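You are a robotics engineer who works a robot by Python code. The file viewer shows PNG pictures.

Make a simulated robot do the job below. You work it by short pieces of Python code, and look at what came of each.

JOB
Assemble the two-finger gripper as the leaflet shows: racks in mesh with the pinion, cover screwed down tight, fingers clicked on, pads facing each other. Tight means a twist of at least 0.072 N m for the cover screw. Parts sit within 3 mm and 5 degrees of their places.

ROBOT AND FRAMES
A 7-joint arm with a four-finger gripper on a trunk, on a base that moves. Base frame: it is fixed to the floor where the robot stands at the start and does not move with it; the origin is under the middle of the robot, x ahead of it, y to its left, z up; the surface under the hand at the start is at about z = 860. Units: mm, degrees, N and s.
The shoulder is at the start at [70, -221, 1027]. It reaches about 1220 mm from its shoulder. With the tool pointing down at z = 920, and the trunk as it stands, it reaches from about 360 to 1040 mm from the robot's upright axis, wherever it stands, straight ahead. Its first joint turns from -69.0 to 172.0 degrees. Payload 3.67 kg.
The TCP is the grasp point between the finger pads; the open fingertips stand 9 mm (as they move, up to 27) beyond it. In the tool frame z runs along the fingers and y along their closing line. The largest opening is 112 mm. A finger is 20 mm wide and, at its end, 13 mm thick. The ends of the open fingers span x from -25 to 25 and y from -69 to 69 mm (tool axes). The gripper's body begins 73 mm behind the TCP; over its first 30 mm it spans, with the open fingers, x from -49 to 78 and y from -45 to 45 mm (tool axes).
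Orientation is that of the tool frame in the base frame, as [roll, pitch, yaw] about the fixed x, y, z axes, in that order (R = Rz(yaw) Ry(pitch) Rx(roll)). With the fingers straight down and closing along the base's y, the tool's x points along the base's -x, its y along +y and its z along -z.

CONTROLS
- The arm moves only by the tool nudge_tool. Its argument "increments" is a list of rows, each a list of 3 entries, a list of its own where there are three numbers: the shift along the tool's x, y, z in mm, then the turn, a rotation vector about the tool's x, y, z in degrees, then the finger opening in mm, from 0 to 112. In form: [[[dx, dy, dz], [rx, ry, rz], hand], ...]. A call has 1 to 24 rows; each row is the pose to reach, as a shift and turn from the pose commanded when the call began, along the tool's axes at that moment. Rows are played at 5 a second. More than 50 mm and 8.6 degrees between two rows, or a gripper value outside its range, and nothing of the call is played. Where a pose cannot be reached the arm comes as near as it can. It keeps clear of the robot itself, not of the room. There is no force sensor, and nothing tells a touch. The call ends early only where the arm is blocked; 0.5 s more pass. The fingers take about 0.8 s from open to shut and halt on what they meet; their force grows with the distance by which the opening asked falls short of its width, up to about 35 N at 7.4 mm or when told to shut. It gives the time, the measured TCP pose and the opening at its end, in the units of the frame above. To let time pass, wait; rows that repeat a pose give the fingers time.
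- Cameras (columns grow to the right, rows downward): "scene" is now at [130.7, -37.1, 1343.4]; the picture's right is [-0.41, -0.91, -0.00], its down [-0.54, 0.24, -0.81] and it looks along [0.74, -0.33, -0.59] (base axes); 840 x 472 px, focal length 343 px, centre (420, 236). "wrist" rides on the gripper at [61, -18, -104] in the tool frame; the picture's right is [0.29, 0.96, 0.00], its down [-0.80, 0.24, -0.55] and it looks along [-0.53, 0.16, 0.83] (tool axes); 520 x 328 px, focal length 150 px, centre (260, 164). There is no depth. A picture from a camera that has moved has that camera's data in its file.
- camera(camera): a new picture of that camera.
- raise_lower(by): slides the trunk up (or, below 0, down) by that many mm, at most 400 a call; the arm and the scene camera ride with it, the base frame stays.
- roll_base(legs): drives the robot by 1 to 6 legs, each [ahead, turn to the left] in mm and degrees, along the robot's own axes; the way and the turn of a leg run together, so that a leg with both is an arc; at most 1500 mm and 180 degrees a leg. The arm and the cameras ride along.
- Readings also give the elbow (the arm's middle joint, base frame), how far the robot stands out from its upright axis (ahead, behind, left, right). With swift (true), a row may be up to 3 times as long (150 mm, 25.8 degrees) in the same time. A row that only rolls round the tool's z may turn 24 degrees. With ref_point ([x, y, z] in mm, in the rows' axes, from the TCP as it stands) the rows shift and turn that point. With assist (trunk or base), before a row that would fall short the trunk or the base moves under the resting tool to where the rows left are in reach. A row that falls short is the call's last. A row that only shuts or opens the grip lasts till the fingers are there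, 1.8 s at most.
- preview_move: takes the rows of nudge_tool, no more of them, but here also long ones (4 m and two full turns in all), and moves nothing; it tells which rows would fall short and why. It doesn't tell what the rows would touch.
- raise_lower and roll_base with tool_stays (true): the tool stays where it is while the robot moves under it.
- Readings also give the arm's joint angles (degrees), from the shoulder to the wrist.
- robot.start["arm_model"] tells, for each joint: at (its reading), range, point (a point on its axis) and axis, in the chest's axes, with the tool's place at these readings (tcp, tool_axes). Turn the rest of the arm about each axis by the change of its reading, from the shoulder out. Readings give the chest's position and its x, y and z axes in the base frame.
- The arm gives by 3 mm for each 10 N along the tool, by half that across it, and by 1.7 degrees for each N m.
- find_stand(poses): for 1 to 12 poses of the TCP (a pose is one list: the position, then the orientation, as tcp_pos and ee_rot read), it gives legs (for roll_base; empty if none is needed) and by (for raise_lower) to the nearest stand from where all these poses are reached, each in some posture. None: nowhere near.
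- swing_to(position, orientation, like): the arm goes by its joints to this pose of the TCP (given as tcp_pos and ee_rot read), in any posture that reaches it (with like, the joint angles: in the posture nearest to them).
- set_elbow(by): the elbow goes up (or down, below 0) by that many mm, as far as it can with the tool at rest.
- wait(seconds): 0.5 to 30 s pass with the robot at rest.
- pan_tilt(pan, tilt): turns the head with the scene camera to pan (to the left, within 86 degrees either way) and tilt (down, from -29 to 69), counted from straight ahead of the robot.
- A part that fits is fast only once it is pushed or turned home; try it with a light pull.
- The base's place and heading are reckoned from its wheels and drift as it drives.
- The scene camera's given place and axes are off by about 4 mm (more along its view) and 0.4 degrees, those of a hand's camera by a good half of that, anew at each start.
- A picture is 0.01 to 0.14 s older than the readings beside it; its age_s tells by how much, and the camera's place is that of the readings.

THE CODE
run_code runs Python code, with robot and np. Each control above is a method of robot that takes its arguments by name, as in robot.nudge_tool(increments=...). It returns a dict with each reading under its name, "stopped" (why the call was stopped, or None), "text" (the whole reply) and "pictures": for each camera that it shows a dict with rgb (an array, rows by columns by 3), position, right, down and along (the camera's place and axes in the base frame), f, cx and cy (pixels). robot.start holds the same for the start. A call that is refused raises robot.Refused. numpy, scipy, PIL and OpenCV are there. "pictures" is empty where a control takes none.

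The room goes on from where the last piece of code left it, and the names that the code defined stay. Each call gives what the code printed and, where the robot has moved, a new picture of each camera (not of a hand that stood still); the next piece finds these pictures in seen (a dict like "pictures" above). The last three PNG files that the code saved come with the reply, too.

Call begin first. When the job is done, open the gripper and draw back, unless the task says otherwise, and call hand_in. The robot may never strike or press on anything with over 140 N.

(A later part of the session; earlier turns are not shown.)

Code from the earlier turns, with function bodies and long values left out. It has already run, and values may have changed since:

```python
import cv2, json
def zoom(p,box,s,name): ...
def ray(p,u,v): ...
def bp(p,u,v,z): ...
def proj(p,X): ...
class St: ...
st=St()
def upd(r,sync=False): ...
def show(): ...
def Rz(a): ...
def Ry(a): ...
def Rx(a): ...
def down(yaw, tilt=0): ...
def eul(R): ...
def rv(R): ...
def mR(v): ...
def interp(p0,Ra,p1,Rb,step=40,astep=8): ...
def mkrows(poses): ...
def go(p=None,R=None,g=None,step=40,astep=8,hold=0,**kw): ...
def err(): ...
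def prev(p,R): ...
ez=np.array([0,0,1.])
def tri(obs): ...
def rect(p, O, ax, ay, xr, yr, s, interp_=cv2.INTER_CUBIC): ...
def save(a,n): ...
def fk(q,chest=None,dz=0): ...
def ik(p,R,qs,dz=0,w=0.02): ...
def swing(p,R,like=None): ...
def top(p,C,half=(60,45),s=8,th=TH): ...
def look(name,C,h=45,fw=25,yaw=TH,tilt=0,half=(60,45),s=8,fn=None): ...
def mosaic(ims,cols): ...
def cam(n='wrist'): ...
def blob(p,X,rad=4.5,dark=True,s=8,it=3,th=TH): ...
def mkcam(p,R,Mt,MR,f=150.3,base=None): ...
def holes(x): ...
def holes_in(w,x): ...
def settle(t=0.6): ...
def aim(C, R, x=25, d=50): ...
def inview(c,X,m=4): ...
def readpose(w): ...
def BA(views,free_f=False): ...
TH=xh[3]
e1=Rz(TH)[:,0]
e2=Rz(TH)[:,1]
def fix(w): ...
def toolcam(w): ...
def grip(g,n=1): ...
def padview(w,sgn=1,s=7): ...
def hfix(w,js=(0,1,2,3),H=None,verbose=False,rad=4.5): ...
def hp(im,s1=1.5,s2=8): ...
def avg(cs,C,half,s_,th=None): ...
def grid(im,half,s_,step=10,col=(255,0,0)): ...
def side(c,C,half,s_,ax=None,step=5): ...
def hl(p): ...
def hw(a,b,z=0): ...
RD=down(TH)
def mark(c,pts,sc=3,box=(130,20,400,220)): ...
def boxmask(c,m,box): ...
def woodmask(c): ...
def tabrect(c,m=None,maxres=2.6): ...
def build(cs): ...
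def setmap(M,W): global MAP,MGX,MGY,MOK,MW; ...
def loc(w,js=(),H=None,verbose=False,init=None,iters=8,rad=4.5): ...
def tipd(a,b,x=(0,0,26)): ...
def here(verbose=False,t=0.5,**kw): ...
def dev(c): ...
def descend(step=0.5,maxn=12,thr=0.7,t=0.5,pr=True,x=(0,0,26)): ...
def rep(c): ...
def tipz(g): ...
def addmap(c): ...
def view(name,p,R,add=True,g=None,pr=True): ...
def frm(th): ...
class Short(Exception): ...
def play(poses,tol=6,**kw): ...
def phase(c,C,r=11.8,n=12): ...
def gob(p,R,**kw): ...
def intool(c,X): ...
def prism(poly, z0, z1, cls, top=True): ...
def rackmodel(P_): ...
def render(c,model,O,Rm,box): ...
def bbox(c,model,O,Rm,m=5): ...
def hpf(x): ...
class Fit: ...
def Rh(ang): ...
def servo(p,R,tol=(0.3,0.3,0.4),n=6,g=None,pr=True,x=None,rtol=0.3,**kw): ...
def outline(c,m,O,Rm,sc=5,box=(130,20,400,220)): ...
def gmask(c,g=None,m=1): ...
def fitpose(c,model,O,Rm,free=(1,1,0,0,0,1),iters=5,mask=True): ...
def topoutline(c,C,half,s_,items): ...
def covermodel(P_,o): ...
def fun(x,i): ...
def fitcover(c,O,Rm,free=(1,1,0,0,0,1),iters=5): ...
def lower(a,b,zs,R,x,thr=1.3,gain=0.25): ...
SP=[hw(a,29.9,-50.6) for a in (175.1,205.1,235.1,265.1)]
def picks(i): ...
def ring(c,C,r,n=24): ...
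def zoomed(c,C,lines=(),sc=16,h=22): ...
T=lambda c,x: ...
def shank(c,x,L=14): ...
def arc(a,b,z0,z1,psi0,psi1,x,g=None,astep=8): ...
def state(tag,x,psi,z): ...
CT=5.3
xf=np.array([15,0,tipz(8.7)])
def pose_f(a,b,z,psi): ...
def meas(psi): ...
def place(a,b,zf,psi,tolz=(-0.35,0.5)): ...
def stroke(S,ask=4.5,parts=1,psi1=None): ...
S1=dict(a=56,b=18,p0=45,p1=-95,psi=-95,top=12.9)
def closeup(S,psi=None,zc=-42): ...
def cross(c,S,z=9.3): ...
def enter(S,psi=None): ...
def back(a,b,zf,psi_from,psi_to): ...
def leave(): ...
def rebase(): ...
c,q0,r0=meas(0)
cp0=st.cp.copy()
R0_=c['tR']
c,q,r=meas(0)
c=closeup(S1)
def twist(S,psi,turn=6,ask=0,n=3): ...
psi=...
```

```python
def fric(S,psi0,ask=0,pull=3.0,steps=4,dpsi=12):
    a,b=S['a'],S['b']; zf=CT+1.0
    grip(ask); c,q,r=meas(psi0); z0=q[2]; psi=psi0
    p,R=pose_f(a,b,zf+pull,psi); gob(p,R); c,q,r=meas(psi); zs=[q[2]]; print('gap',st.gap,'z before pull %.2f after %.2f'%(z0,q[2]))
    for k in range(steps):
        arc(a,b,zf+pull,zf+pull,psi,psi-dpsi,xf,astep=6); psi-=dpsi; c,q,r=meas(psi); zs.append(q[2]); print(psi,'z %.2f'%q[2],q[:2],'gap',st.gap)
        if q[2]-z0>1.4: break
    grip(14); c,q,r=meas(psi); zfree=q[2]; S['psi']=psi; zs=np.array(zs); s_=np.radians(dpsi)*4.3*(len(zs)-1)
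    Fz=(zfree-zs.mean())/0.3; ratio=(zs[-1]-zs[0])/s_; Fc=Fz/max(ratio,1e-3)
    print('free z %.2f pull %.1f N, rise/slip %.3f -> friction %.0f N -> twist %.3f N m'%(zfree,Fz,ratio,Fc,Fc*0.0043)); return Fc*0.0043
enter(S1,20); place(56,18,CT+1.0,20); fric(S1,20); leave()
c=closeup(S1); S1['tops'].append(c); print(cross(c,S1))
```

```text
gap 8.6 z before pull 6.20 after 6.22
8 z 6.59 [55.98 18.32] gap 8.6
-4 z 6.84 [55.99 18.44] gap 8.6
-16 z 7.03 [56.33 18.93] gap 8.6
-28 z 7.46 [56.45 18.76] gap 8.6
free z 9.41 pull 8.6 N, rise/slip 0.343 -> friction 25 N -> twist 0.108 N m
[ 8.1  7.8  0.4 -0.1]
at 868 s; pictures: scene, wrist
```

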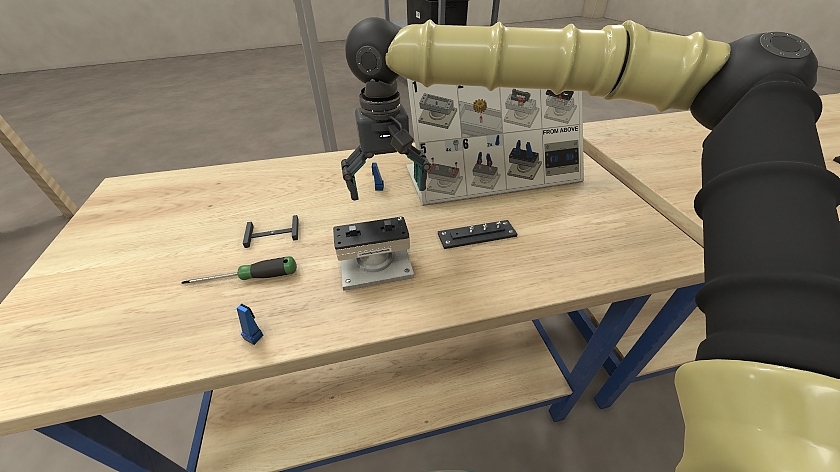

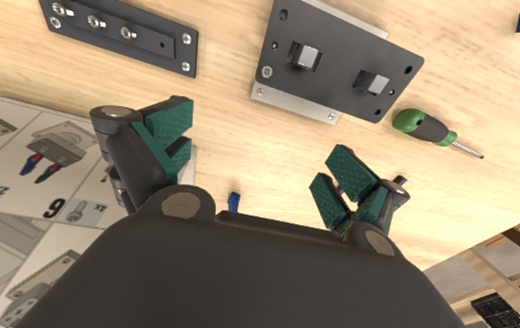

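```python
go(hw(90,30,100),down(TH+60),g=112); go(hw(110,10,105),down(TH+90,40))
R=down(TH+90,80); C=hw(56,18,8); p=C-R@np.array([58.5,-12,-45])
gob(p-e2*45+ez*25,R); show(); gob(p,R,step=10); settle(); w=cam(); c=fix(w); show(); S1['side']=c
save(side(c,hw(56,18,CT),(16,10),32),'a.png'); save(cv2.resize(c['rgb'][::-1,::-1][170:,140:400],None,fx=5,fy=5,interpolation=cv2.INTER_CUBIC),'b.png')
gob(p-e2*45+ez*25,R,step=15); go(hw(110,10,105),down(TH+90,40)); go(hw(130,20,80),down(TH+40)); show()
```

```text
t 873.8 tcp [727.5, -273.8, 1017.2] rot [-180.0, 79.9, -104.1] gap 111.7 q [73.5, 65.1, 113.1, 122.9, -32.2, -39.1, -59.2] elbow [302.8, -774.3, 968.5] chest [160.1, -41.3, 1027.2]
t 875.9 tcp [738.1, -229.8, 992.9] rot [-179.9, 80.0, -104.0] gap 111.7 q [74.4, 61.1, 109.2, 123.6, -35.9, -34.1, -57.8] elbow [337.7, -762.3, 963.7] chest [159.0, -41.4, 1027.4]
t 881.8 tcp [720.5, -356.3, 1016.9] rot [179.9, 0.1, -154.3] gap 111.7 q [111.9, 50.3, 88.1, 116.6, -70.7, -96.9, 27.7] elbow [410.2, -715.2, 1165.8] chest [159.9, -40.5, 1032.9]
at 882 s; pictures: scene, wrist, a.png, b.png
```

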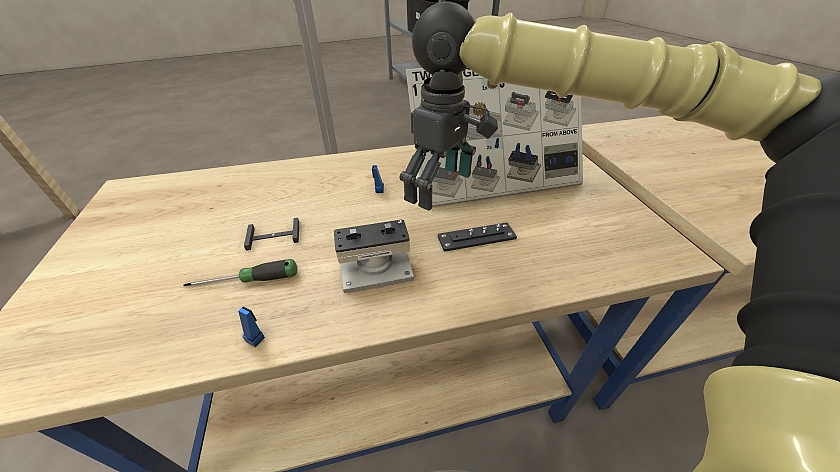

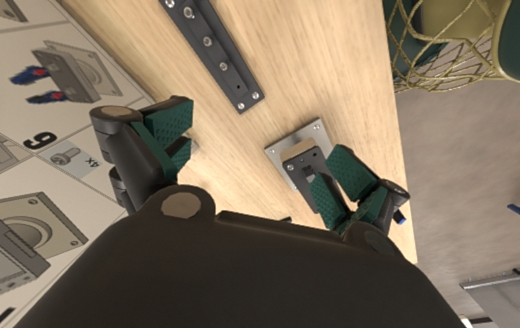

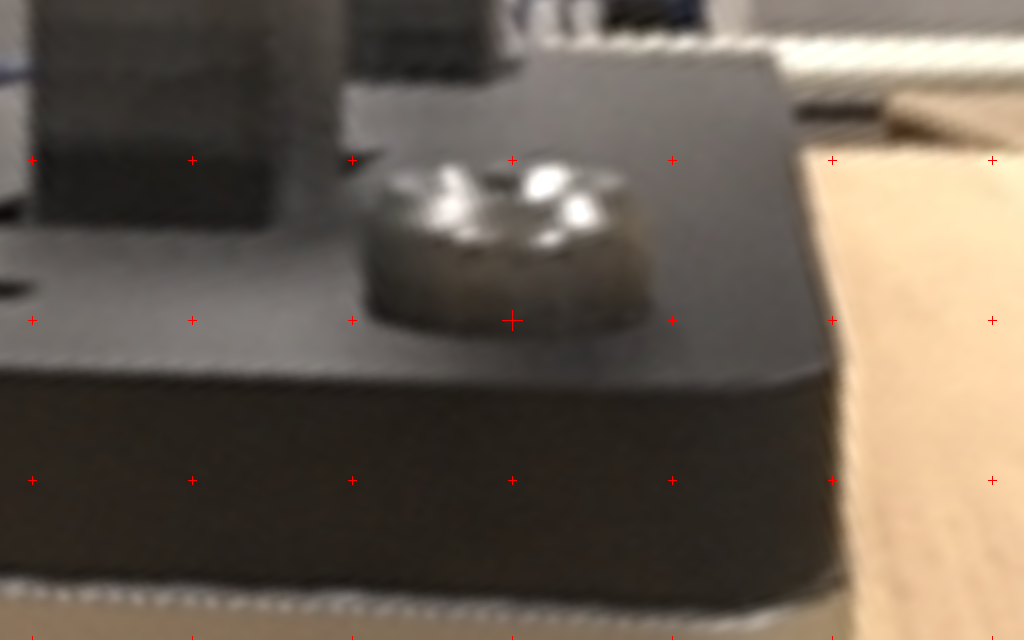

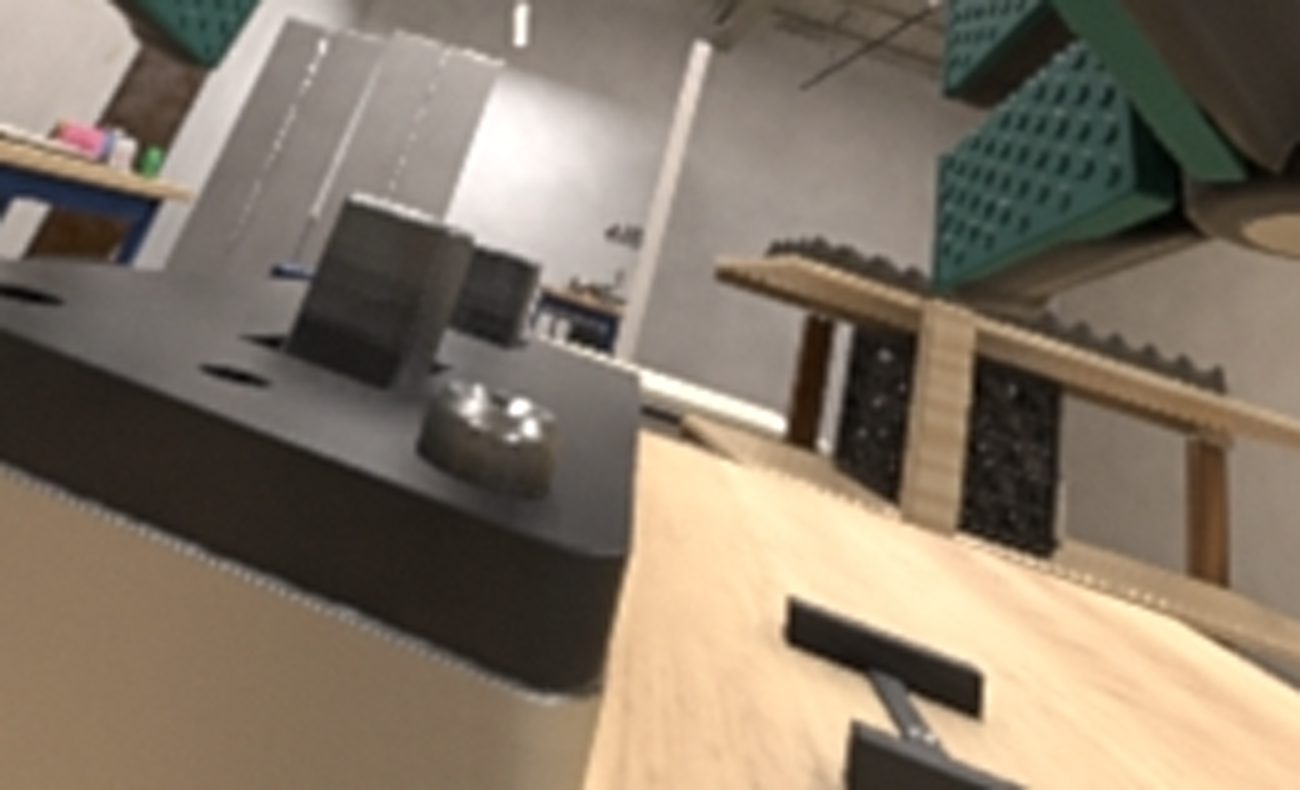

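```python
CT=5.95
upd(robot.set_elbow(by=90)); show()
def fetch(i):
    go(hw(175+30*i,30,20),RD,g=17); c=picks(i); grip(0); c=here(); x=intool(c,SP[i]); print('gap',st.gap,'head in tool',x); assert 8<st.gap<9.7
    go(st.cp+ez*14,step=3); go(st.cp+ez*25); go(st.cp-e1*90); c=here(); print('gap',st.gap); assert 8<st.gap<9.7
    return x,zoomed(c,T(c,x),shank(c,x,12))
def insert(S,x):
    tipx=np.array([x[0],0.1,x[2]+15.75]); R=down(TH+S['p0']); a,b=S['a'],S['b']-0.1
    go(hw(170,-50,90)); gob(hw(a,b,40)-R@tipx,R,step=30); show()
    servo(hw(a,b,14),R,x=tipx,tol=(.5,.5,.8)); servo(hw(a,b,9),R,x=tipx,tol=(.35,.35,.7))
    o=lower(a,b,[7.5,6.3,5,3.5,2,0.5,-1,-2,-3,-3.8,-4.6],R,tipx,thr=1.15); c=o[-1]; S['tipx']=tipx; S['z']=hl(T(c,tipx))[2]
    return zoomed(c,T(c,x),[ring(c,hw(a,b,CT),3)])
S2=dict(a=-56,b=18,p0=100,p1=-42)
x,im0=fetch(1); im1=insert(S2,x); save(np.hstack([im0,im1]),'a.png')
```

```text
t 883.4 tcp [720.6, -356.6, 1016.8] rot [179.9, 0.1, -154.3] gap 111.7 q [128.5, 47.9, 67.9, 116.5, -64.3, -86.1, 23.2] elbow [381.4, -697.5, 1252.6] chest [159.9, -40.8, 1033.0]
 servo 0 [0.65 0.38 0.85] [ 0.13 -0.05  0.34] ncc 0.96
 servo 1 [-0.11 -0.19  0.48] [ 0.17 -0.07 -0.16] ncc 0.96
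 servo 0 [-0.5  -0.19 -0.91] [ 0.18 -0.03 -0.15] ncc 0.96
 servo 1 [-0.46  0.51 -0.57] [ 0.17 -0.04 -0.16] ncc 0.96
 servo 2 [0.07 0.67 0.09] [ 0.18 -0.04 -0.16] ncc 0.96
 servo 3 [-0.14  0.29 -0.64] [ 0.19 -0.04 -0.16] ncc 0.96
 servo 4 [-0.14  0.27 -0.62] [ 0.18 -0.04 -0.16] ncc 0.96
 servo 5 [-0.15  0.29 -0.62] [ 0.18 -0.04 -0.16] ncc 0.96
gap 8.7 head in tool [14.86 -0.34 21.84]
gap 8.7
t 903.0 tcp [764.3, -160.7, 1013.7] rot [-179.8, 0.2, -94.5] gap 8.7 q [119.0, 28.3, 80.0, 110.2, -64.9, -85.3, -20.7] elbow [528.8, -579.2, 1259.6] chest [158.9, -42.1, 1033.7]
 servo 0 [0.18 0.43 0.36] [ 0.07 -0.15 -0.04] ncc 0.96
 servo 0 [-0.44  0.72 -0.72] [ 0.09 -0.13 -0.06] ncc 0.94
 servo 1 [-0.37 -0.53  0.47] [ 0.07 -0.14 -0.05] ncc 0.95
 servo 2 [-0.13 -0.35  0.25] [ 0.06 -0.14 -0.04] ncc 0.96
z 7.5 at [-55.46  17.3    7.88] lag 0.38 rot [ 0.11  0.11 -0.05] gap 8.7 ncc 0.95
z 6.3 at [-55.52  17.05   6.55] lag 0.25 rot [ 0.14  0.12 -0.04] gap 8.7 ncc 0.96
z 5.0 at [-56.49  16.75   5.27] lag 0.27 rot [ 0.19  0.1  -0.02] gap 8.7 ncc 0.95
z 3.5 at [-55.49  17.11   4.28] lag 0.78 rot [ 0.13  0.12 -0.04] gap 8.7 ncc 0.95
z 2.0 at [-55.48  17.47   2.46] lag 0.46 rot [ 0.12  0.1  -0.05] gap 8.7 ncc 0.95
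z 0.5 at [-56.17  17.91   1.24] lag 0.74 rot [ 0.11  0.11 -0.05] gap 8.7 ncc 0.95
z -1.0 at [-56.51  17.84  -0.49] lag 0.51 rot [ 0.08  0.05 -0.06] gap 8.7 ncc 0.94
z -2.0 at [-56.25  17.97  -0.71] lag 1.29 rot [ 0.1   0.12 -0.05] gap 8.7 ncc 0.95
at 916 s; pictures: scene, wrist, a.png
```

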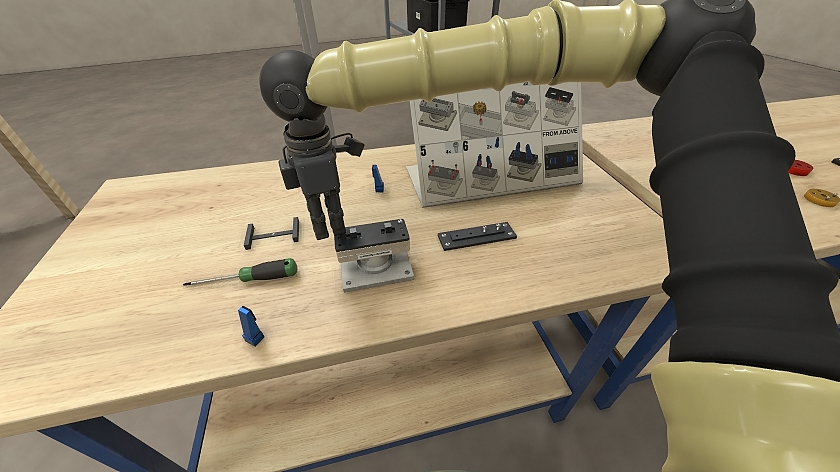

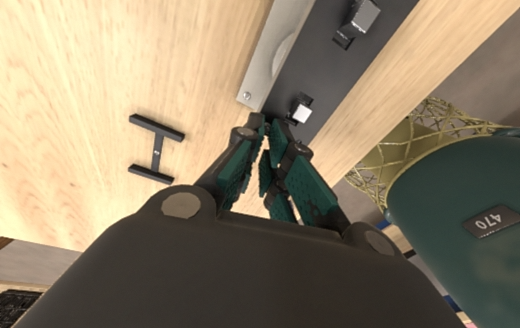

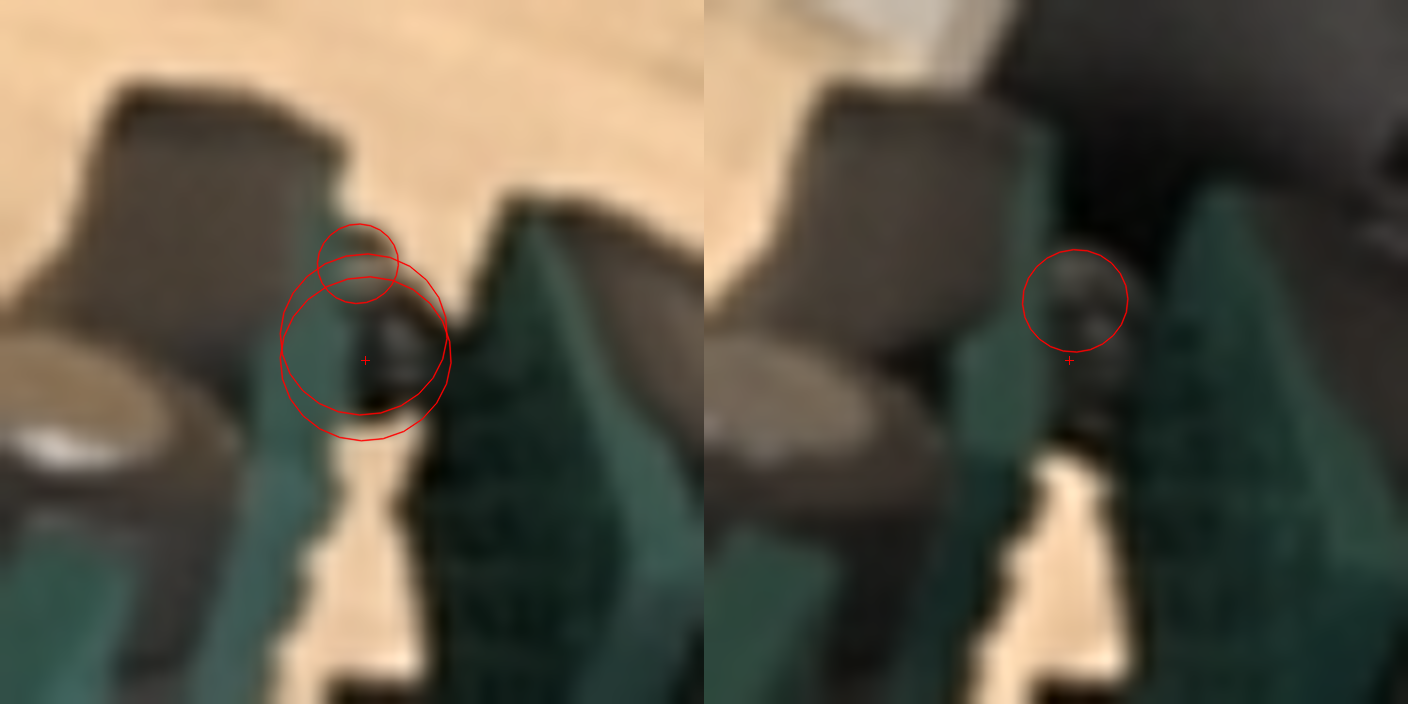

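```python
st.b=st.b+ez*0.5
o=lower(-56,17.9,[-2.3,-3.1,-3.9],down(TH+100),S2['tipx'],thr=1.15); S2['z']=hl(T(o[-1],S2['tipx']))[2]
```

```text
z -2.3 at [-56.02  17.69  -2.33] lag -0.03 rot [ 0.19  0.12 -0.02] gap 8.7 ncc 0.94
z -3.1 at [-56.    17.68  -2.33] lag 0.77 rot [ 0.08  0.02 -0.09] gap 8.7 ncc 0.94
z -3.9 at [-56.04  17.71  -2.34] lag 1.56 rot [ 0.1  -0.06 -0.08] gap 8.7 ncc 0.95
at 918 s; pictures: scene, wrist
```

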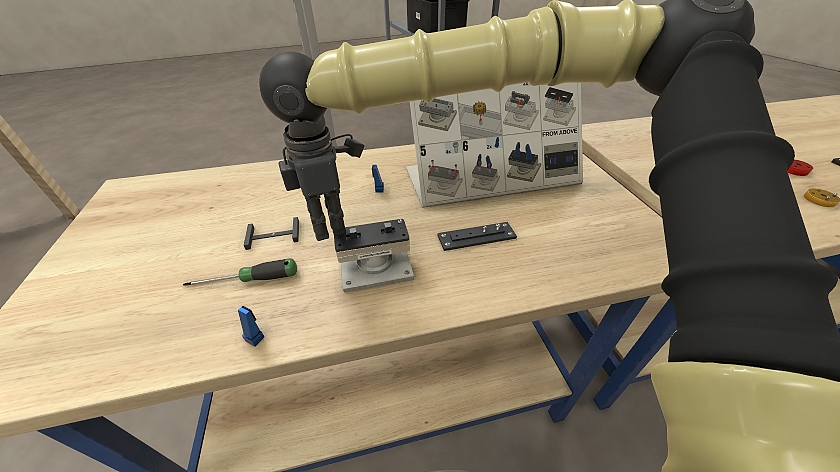

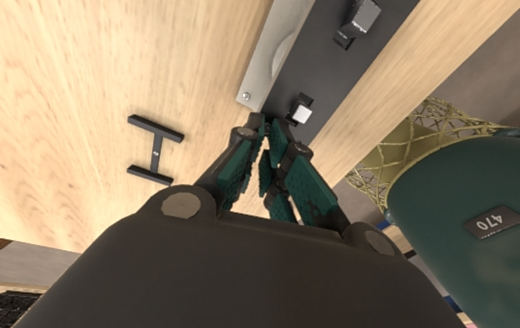

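```python
def start(S):
    a,b,x=S['a'],S['b'],S['tipx']; z=S['z']-1.1; dz=0.8*(S['p0']-S['p1'])/360
    arc(a,b-0.05,z,z-dz,S['p0'],S['p1'],x); psi=S['p1']; c,q=state('turned',x,psi,z-dz); z1=q[2]
    R=down(TH+psi); gob(hw(a,b,z1+1.8)-R@x,R); c,q=state('pull',x,psi,z1+1.8); held=q[2]-z1<0.4
    gob(hw(a,b,z1)-R@x,R); print('advance %.2f, held:'%(S['z']-z1),held)
    if held: grip(14); S['psi']=psi; S['top']=z1+15.75; S['ang']=S['p0']-S['p1']
    return held
def stroke(S,ask=4.5,turn=None):
    a,b=S['a'],S['b']; psi0=S['p0']; psi1=S['p1'] if turn is None else psi0-turn; zf=max(S['top']-3.9,CT+0.9)
    back(a,b,zf,S['psi'],psi0); place(a,b,zf,psi0,tolz=(-0.3,0.45))
    grip(ask); c,q0,r0=meas(psi0); gap=st.gap; exp=0.8*(psi0-psi1)/360
    assert 7.5<gap<10,gap
    arc(a,b,zf,zf-(exp if S['top']>9.7 else 0),psi0,psi1,xf); c,q1,r1=meas(psi1)
    grip(14); S['psi']=psi1; adv=q0[2]-q1[2]; S['top']=max(S['top']-exp,9.6); S['ang']=S.get('ang',0)+psi0-psi1; S['c']=c
    print('total',S['ang'],'tips %.2f adv %.2f of %.2f'%(q0[2]-CT,adv,exp),'gap',gap,'xy',q0[:2],q1[:2],'top %.2f'%(S['top']-CT)); rebase()
if start(S2):
    for k in range(7): stroke(S2)
    leave(); c=closeup(S2); S2['tops']=[c]; print(cross(c,S2,S2['top']-0.3))
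    save(top(c,hw(-56,18,10),(8,8),30),'a.png')
```

```text
turned psi -42 at [-56.03  18.18  -2.6 ] lag 1.15 rot [-0.23  0.03 -0.12] gap 8.7 ncc 0.95 q7 111.0
pull psi -42 at [-55.96  18.18  -2.55] lag -1.75 rot [-0.17 -0.1  -0.19] gap 8.7 ncc 0.96 q7 111.1
advance 0.26, held: True
total 284 tips 3.05 adv 0.23 of 0.32 gap 8.8 xy [-55.77  17.82] [-56.04  18.06] top 6.88
total 426 tips 3.19 adv 0.68 of 0.32 gap 9.1 xy [-55.86  17.8 ] [-56.02  18.05] top 6.57
total 568 tips 2.74 adv 0.60 of 0.32 gap 9.0 xy [-55.91  17.78] [-56.04  18.02] top 6.25
total 710 tips 2.39 adv 0.59 of 0.32 gap 8.6 xy [-55.19  17.94] [-56.27  17.76] top 5.94
total 852 tips 1.86 adv 0.44 of 0.32 gap 8.8 xy [-56.15  17.76] [-55.9   18.24] top 5.62
total 994 tips 1.66 adv 0.53 of 0.32 gap 8.6 xy [-55.46  17.88] [-56.19  17.86] top 5.31
total 1136 tips 1.33 adv 0.52 of 0.32 gap 8.9 xy [-56.64  17.63] [-55.57  18.51] top 4.99
[  6.8 -28.8   0.2  -0.2]
at 1032 s; pictures: scene, wrist, a.png
```

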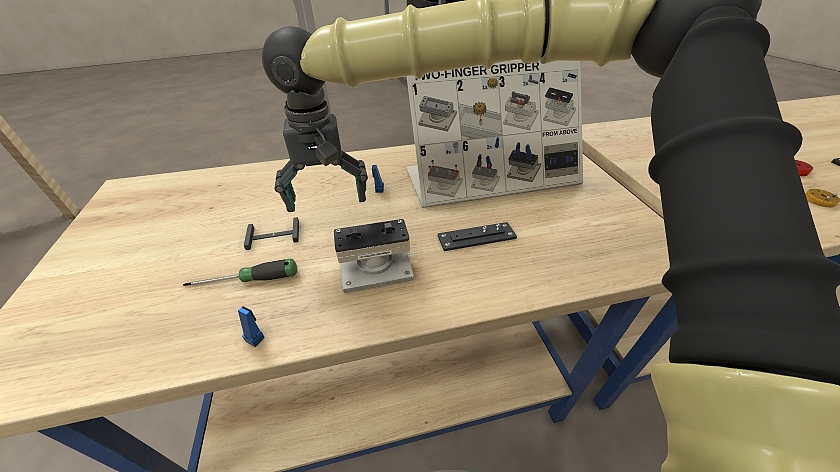

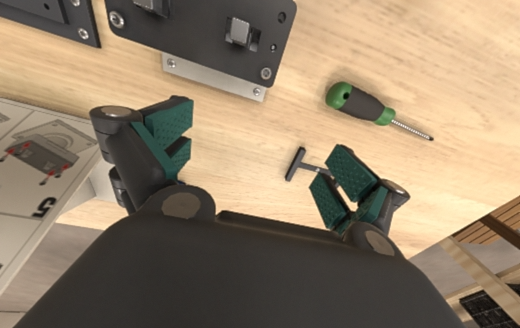

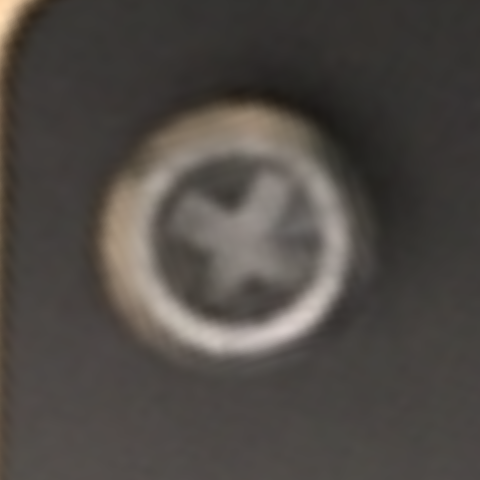

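```python
def cross(c,S,z=9.3):
    from scipy.ndimage import map_coordinates as mc
    s_=20; im=top(c,hw(S['a'],S['b'],z),(6,6),s_).astype(np.float32).mean(2)
    t=np.radians(np.arange(0,360,5.)); rs=np.arange(1.2,2.35,0.15); best=None
    for dx in np.arange(-0.8,0.81,0.05):
        for dy in np.arange(-0.8,0.81,0.05):
            f=lambda r:mc(im,[(6-dy-r*np.sin(t))*s_,(6+dx+r*np.cos(t))*s_],order=1)
            sc=(f(3.25)-f(2.45)).mean()
            if best is None or sc>best[0]: best=(sc,dx,dy)
    _,dx,dy=best; v=np.mean([mc(im,[(6-dy-r*np.sin(t))*s_,(6+dx+r*np.cos(t))*s_],order=1) for r in rs],0); z4=(v*np.exp(4j*t)).mean()
    return np.round([abs(z4),np.degrees(np.angle(z4))/4,dx,dy],1)
print([cross(c,S1) for c in S1['tops']])
def probe(S,ask,turn):
    a0=cross(S['tops'][-1],S,S['top']-0.3)[1]; top0=S['top']
    enter(S); stroke(S,ask=ask,turn=turn); leave(); c=closeup(S); S['tops'].append(c); r=cross(c,S,S['top']-0.3)
    d=(a0-r[1]+5)%90-5; S['top']=max(top0-0.8*d/360,9.6); print('   ask',ask,'turn',turn,'cross',r,'turned %.1f'%d); return d
for k in range(4):
    d=probe(S2,7.2,80)
    if d<50: break
save(mosaic([top(c,hw(-56,18,10),(7,7),20) for c in S2['tops']],5),'a.png')
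```

```text
[array([ 7.8,  3. , -0.1,  0. ]), array([ 6.7,  3.1, -0.2, -0.1]), array([ 9.4,  5. , -0.2, -0.1]), array([ 7.2,  1.7, -0.3, -0.1]), array([ 7.5,  5.8,  0.1, -0. ])]
total 1216 tips 0.90 adv 0.32 of 0.18 gap 9.4 xy [-55.46  17.9 ] [-56.21  18.37] top 4.81
   ask 7.2 turn 80 cross [ 7.9 -2.4  0.   0. ] turned 60.9
total 1296 tips 1.01 adv 0.16 of 0.18 gap 8.6 xy [-56.29  17.73] [-56.09  18.25] top 4.68
   ask 7.2 turn 80 cross [ 8.3 10.6 -0.1 -0. ] turned 77.4
total 1376 tips 1.04 adv 0.45 of 0.18 gap 8.9 xy [-56.42  17.71] [-56.15  18.22] top 4.50
   ask 7.2 turn 80 cross [ 7.9 20.8  0.  -0. ] turned 79.8
total 1456 tips 0.58 adv 0.26 of 0.18 gap 8.9 xy [-56.14  17.76] [-56.11  18.11] top 4.33
   ask 7.2 turn 80 cross [  7.2 -40.5  -0.   -0. ] turned 61.3
at 1110 s; pictures: scene, wrist, a.png
```

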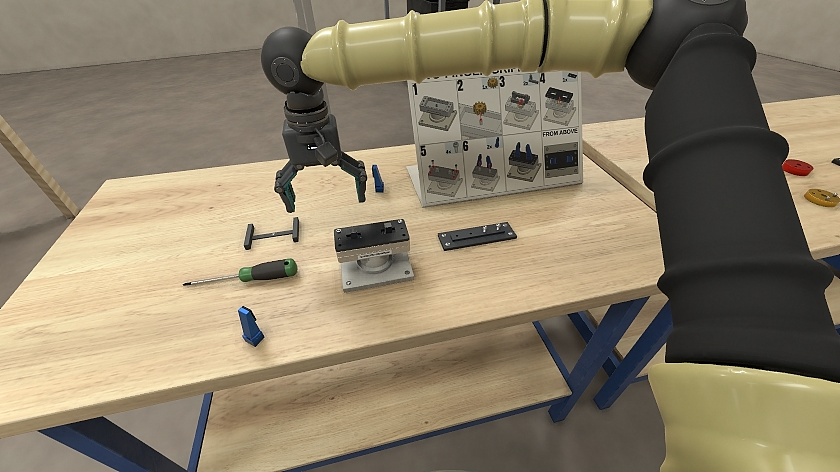

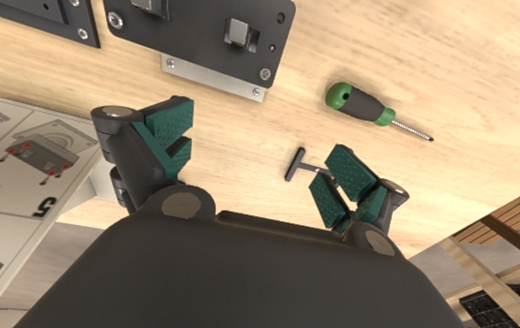

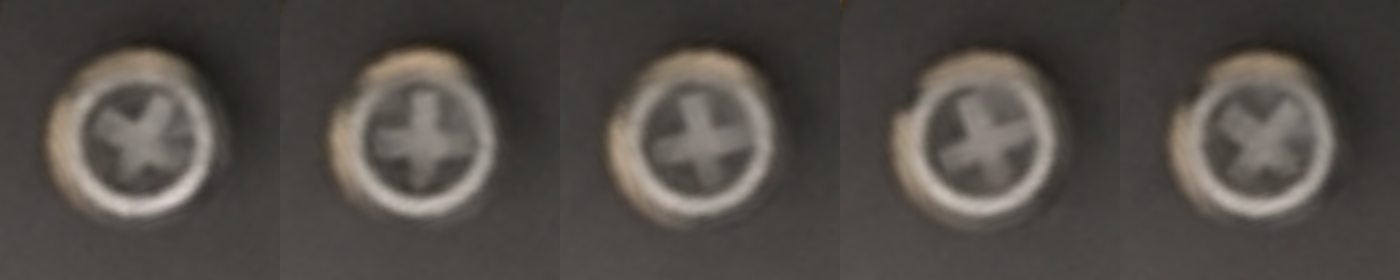

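```python
for k in range(7):
    d=probe(S2,7.2,80)
    if d<8: break
save(mosaic([top(c,hw(-56,18,10),(7,7),14) for c in S2['tops']],6),'a.png')
```

```text
total 1536 tips 0.88 adv 0.01 of 0.18 gap 9.1 xy [-55.86  17.79] [-56.31  18.81] top 4.19
   ask 7.2 turn 80 cross [ 8.  -4.8 -0.   0. ] turned 54.2
total 1616 tips 0.81 adv -0.74 of 0.18 gap 8.8 xy [-55.78  17.8 ] [-56.09  18.11] top 4.07
   ask 7.2 turn 80 cross [ 6.7 -6.   0.  -0.1] turned 1.2
at 1154 s; pictures: scene, wrist, a.png
```

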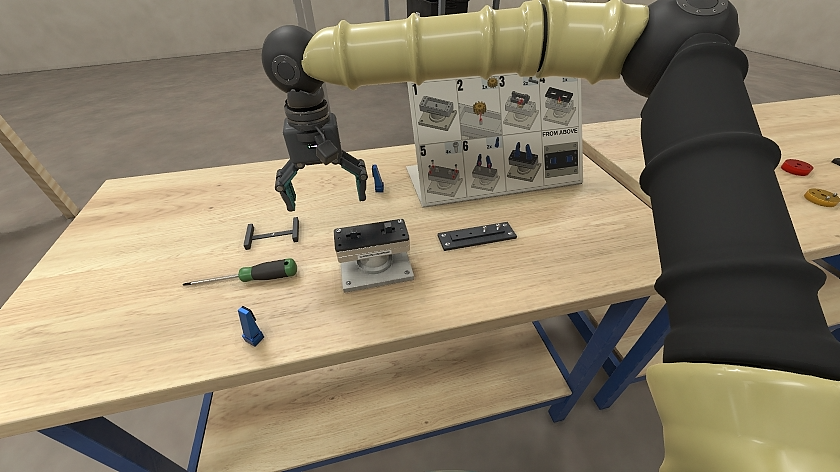

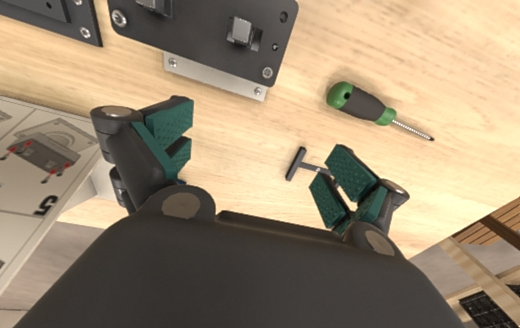

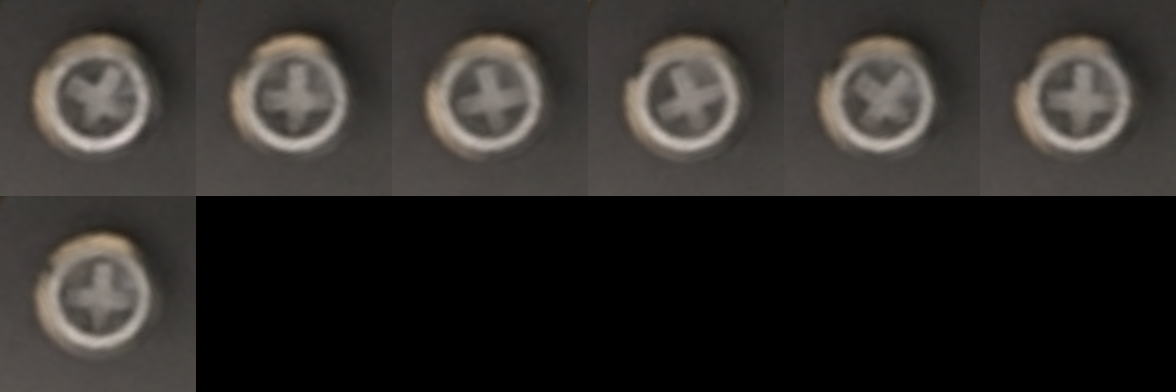

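```python
S2['top']=9.6
for ask in (6,4.5,2.5,0,0):
    d=probe(S2,ask,80)
save(mosaic([top(c,hw(-56,18,9.5),(7,7),16) for c in S2['tops'][-6:]],6),'a.png')
c=S2['tops'][-1]; save(grid(top(c,hw(-31,0,19.4),(20,15),20),(20,15),20,5),'b.png')
```

```text
total 1696 tips 0.89 adv -0.06 of 0.18 gap 8.9 xy [-56.01  17.76] [-55.91  17.68] top 3.65
   ask 6 turn 80 cross [  7.4 -14.3  -0.1  -0.1] turned 8.1
total 1776 tips 0.23 adv -0.16 of 0.18 gap 9.0 xy [-55.96  17.79] [-55.84  17.62] top 3.65
   ask 4.5 turn 80 cross [  8.6 -16.1  -0.1  -0. ] turned 1.8
total 1856 tips 0.88 adv 0.42 of 0.18 gap 8.8 xy [-55.67  17.86] [-55.92  17.79] top 3.65
   ask 2.5 turn 80 cross [  6.9 -21.8  -0.2  -0. ] turned 5.7
total 1936 tips 0.86 adv 0.66 of 0.18 gap 8.9 xy [-56.04  17.76] [-56.28  18.76] top 3.65
   ask 0 turn 80 cross [  8.9 -36.5   0.   -0. ] turned 14.7
total 2016 tips 0.95 adv 0.67 of 0.18 gap 8.8 xy [-55.98  17.84] [-55.95  17.87] top 3.65
   ask 0 turn 80 cross [  8.8 -37.8  -0.1  -0.1] turned 1.3
at 1255 s; pictures: scene, wrist, a.png, b.png
```

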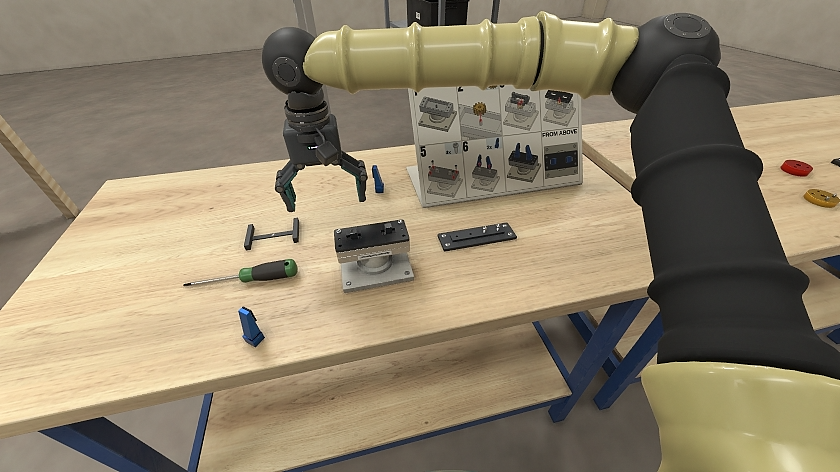

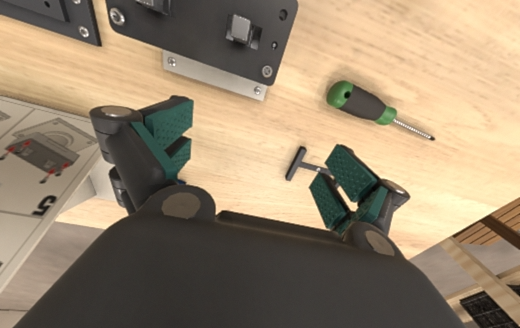

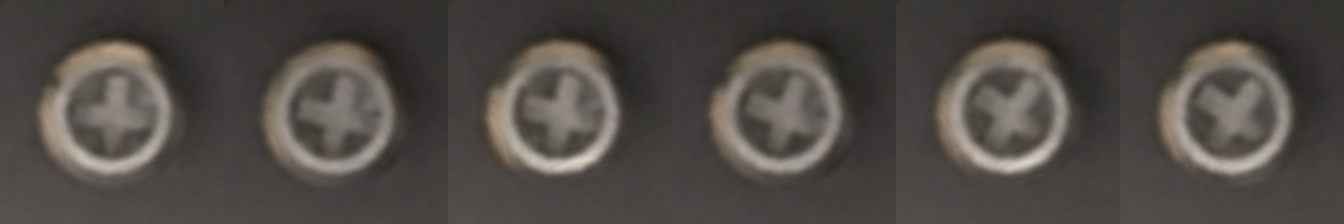

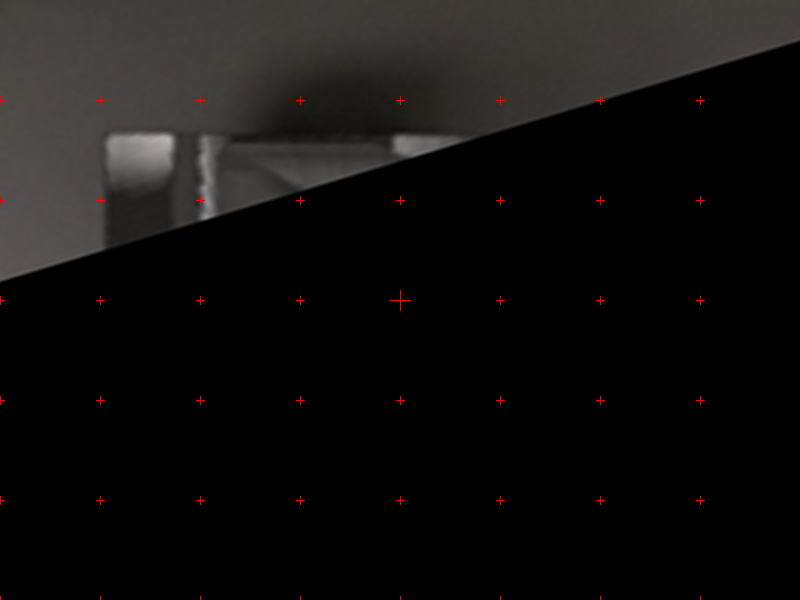

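```python
def insert(S,x):
    tipx=np.array([x[0],0.1,x[2]+15.75]); R=down(TH+S['p0']); a,b=S['a'],S['b']-0.1
    go(hw(170,-50,90)); go(hw(90,-30,90),down(TH+S['p0']/2)); gob(hw(a,b,40)-R@tipx,R,step=30); show()
    servo(hw(a,b,14),R,x=tipx,tol=(.5,.5,.8)); servo(hw(a,b,9),R,x=tipx,tol=(.35,.35,.7))
    o=lower(a,b,[7.5,6.3,5,3.5,2,0.5,-1,-2,-3,-3.8,-4.6],R,tipx,thr=1.5); c=o[-1]; S['tipx']=tipx; S['z']=hl(T(c,tipx))[2]
    return zoomed(c,T(c,x),[ring(c,hw(a,b,CT),3)])
S3=dict(a=-56,b=-18,p0=222,p1=82)
go(hw(0,50,80),RD); x,im0=fetch(2); im1=insert(S3,x); save(np.hstack([im0,im1]),'a.png')
```

```text
servo 0 [ 0.6  -0.31  0.54] [ 0.01 -0.06 -0.01] ncc 0.96
 servo 1 [ 0.04  0.4  -0.04] [ 0.01 -0.07 -0.  ] ncc 0.97
 servo 0 [ 0.52  0.44 -1.11] [ 0.02 -0.07  0.  ] ncc 0.97
 servo 1 [-0.12 -0.07 -0.46] [ 0.03 -0.08  0.  ] ncc 0.97
 servo 2 [-0.13 -0.06 -0.52] [ 0.03 -0.08  0.  ] ncc 0.97
 servo 3 [0.44 0.17 0.12] [ 0.03 -0.07 -0.  ] ncc 0.97
 servo 4 [0.44 0.16 0.1 ] [ 0.04 -0.08 -0.  ] ncc 0.97
 servo 5 [-0.39  0.28 -0.54] [ 0.02 -0.07  0.  ] ncc 0.97
gap 9.1 head in tool [14.91 -0.42 22.02]
gap 9.1
t 1279.2 tcp [716.6, -174.6, 1014.8] rot [-179.8, -0.3, 27.7] gap 9.1 q [106.3, 32.4, 96.6, 116.8, -70.8, -96.9, -135.1] elbow [542.1, -617.8, 1164.4] chest [159.6, -42.1, 1031.0]
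 servo 0 [0.99 0.32 0.26] [ 0.1  -0.16  0.03] ncc 0.96
 servo 1 [-0.01 -0.29  0.17] [ 0.1  -0.15  0.03] ncc 0.96
 servo 0 [-0.59 -0.39  0.39] [ 0.12 -0.17  0.04] ncc 0.96
 servo 1 [-0.57 -0.39  0.39] [ 0.11 -0.16  0.04] ncc 0.96
 servo 2 [-0.58 -0.4   0.39] [ 0.11 -0.17  0.04] ncc 0.96
 servo 3 [-0.32 -0.18 -0.79] [ 0.11 -0.15  0.03] ncc 0.96
 servo 4 [-0.63  0.41 -0.17] [ 0.1  -0.15  0.03] ncc 0.96
 servo 5 [-0.21 -0.19  0.49] [ 0.1  -0.15  0.03] ncc 0.96
z 7.5 at [-55.86 -18.09   8.25] lag 0.75 rot [0.12 0.14 0.03] gap 9.1 ncc 0.96
z 6.3 at [-56.26 -18.17   7.59] lag 1.29 rot [ 0.26  0.08 -0.04] gap 9.1 ncc 0.96
z 5.0 at [-56.1  -18.11   5.33] lag 0.33 rot [0.11 0.13 0.04] gap 9.1 ncc 0.96
z 3.5 at [-55.65 -18.32   3.9 ] lag 0.40 rot [0.21 0.18 0.01] gap 9.1 ncc 0.96
z 2.0 at [-56.17 -17.9    2.12] lag 0.12 rot [0.13 0.16 0.04] gap 9.1 ncc 0.96
z 0.5 at [-56.11 -17.88   2.06] lag 1.56 rot [0.19 0.27 0.05] gap 9.1 ncc 0.96
at 1293 s; pictures: scene, wrist, a.png
```

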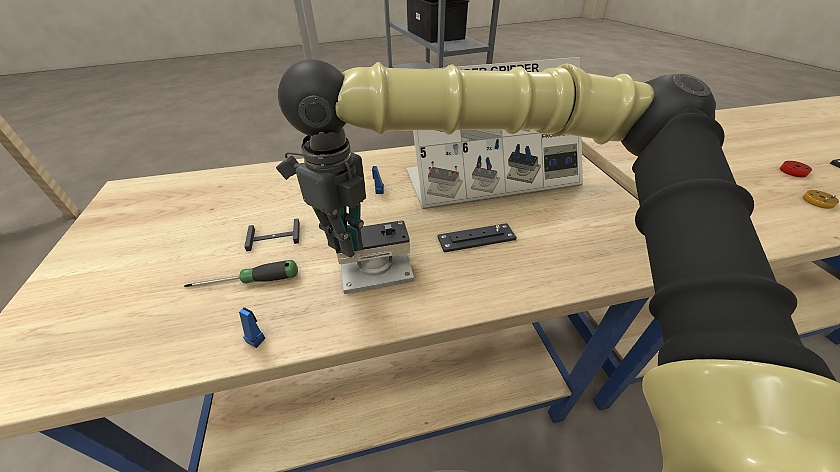

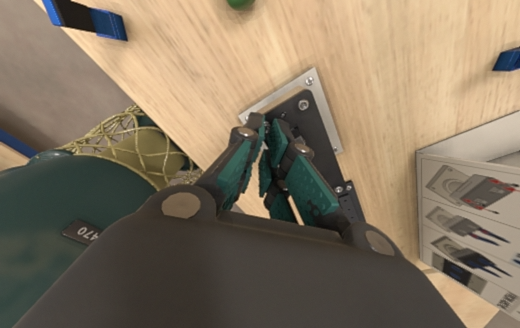

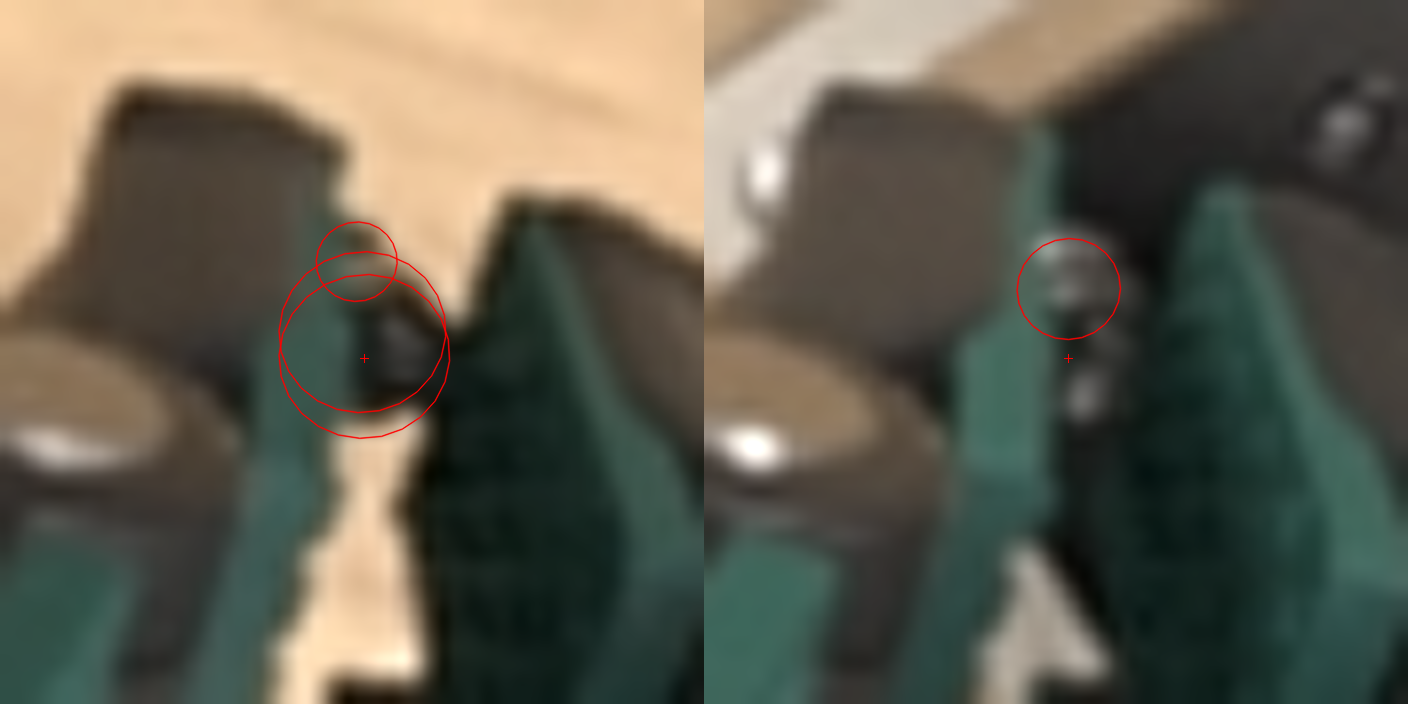

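```python
def wiggle(a,b,z,R,x,target,offs):
    for da,db in offs:
        gob(hw(a+da,b+db,z)-R@x,R); c=here(); q=hl(T(c,x)); print((da,db),q,'rot',Rz(TH-90).T@rv(c['tR']@R.T))
        if q[2]<target: return (da,db),c
    return None,c
R=down(TH+S3['p0'])
r,c=wiggle(-56,-18.1,0.9,R,S3['tipx'],1.5,[(0.7,0),(0,-0.8),(-0.8,0),(0,0.8),(0.9,0.9),(0.9,-0.9),(-0.9,-0.9),(-0.9,0.9)])
print(r)
if r is not None:
    o=lower(-56+r[0]*0.5,-18.1+r[1]*0.5,[0,-1,-2,-3,-3.8,-4.6],R,S3['tipx'],thr=1.5); S3['z']=hl(T(o[-1],S3['tipx']))[2]
```

```text
(0.7, 0) [-54.78 -17.96   0.82] rot [0.13 0.16 0.03]
(0.7, 0)
z 0.0 at [-54.82 -17.97   0.84] lag 0.84 rot [0.14 0.15 0.03] gap 9.1 ncc 0.96
z -1.0 at [-55.5  -18.21  -0.68] lag 0.32 rot [0.13 0.17 0.04] gap 9.1 ncc 0.96
z -2.0 at [-55.62 -17.98  -2.35] lag -0.35 rot [0.11 0.19 0.07] gap 9.1 ncc 0.96
z -3.0 at [-55.62 -17.97  -2.32] lag 0.68 rot [ 0.22  0.08 -0.06] gap 9.1 ncc 0.96
z -3.8 at [-55.64 -17.98  -2.33] lag 1.47 rot [0.23 0.21 0.04] gap 9.1 ncc 0.96
z -4.6 at [-55.6  -17.97  -2.33] lag 2.27 rot [0.23 0.23 0.04] gap 9.1 ncc 0.96
at 1299 s; pictures: scene, wrist
```

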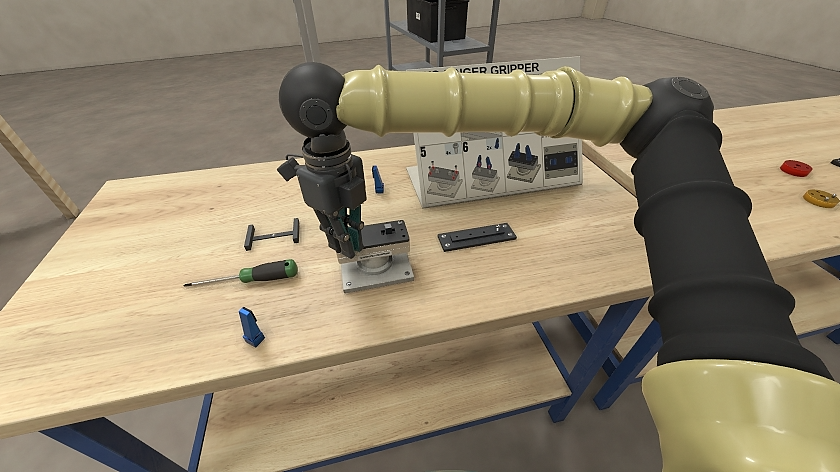

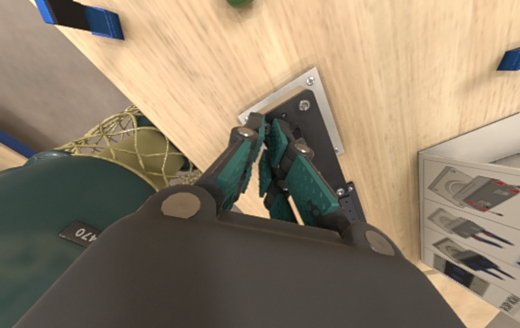

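```python
d=down(TH+S3['p0']).T@(-e2*(-56+55.62)); S3['tipx']=S3['tipx']+[d[0],0,0]; print(S3['tipx'])
if start(S3):
    for k in range(9): stroke(S3)
```

```text
[15.16  0.1  37.77]
turned psi 82 at [-55.73 -18.35  -2.56] lag 1.19 rot [-0.46 -0.25 -0.5 ] gap 9.1 ncc 0.94 q7 2.3
pull psi 82 at [-55.75 -18.37  -2.53] lag -1.77 rot [-0.49 -0.17 -0.48] gap 9.1 ncc 0.95 q7 2.3
advance 0.22, held: True
total 280 tips 3.59 adv 0.39 of 0.31 gap 8.7 xy [-55.82 -17.92] [-55.89 -18.15] top 6.93
total 420 tips 2.86 adv 0.55 of 0.31 gap 8.7 xy [-55.6  -18.22] [-56.22 -18.1 ] top 6.62
total 560 tips 3.05 adv 0.52 of 0.31 gap 8.6 xy [-55.9  -17.87] [-55.79 -18.16] top 6.31
total 700 tips 2.15 adv 0.42 of 0.31 gap 8.8 xy [-55.69 -18.1 ] [-56.17 -18.17] top 6.00
total 840 tips 2.22 adv 0.43 of 0.31 gap 8.7 xy [-55.49 -18.35] [-56.3 -18.1] top 5.69
total 980 tips 1.57 adv 0.52 of 0.31 gap 8.6 xy [-56.02 -17.72] [-55.62 -18.21] top 5.38
total 1120 tips 1.17 adv 0.46 of 0.31 gap 8.8 xy [-55.98 -17.71] [-55.69 -18.18] top 5.07
total 1260 tips 1.60 adv 0.57 of 0.31 gap 8.7 xy [-56.   -17.78] [-55.88 -18.09] top 4.75
total 1400 tips 0.78 adv 0.54 of 0.31 gap 8.7 xy [-56.3  -17.47] [-55.43 -18.21] top 4.44
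at 1442 s; pictures: scene, wrist
```

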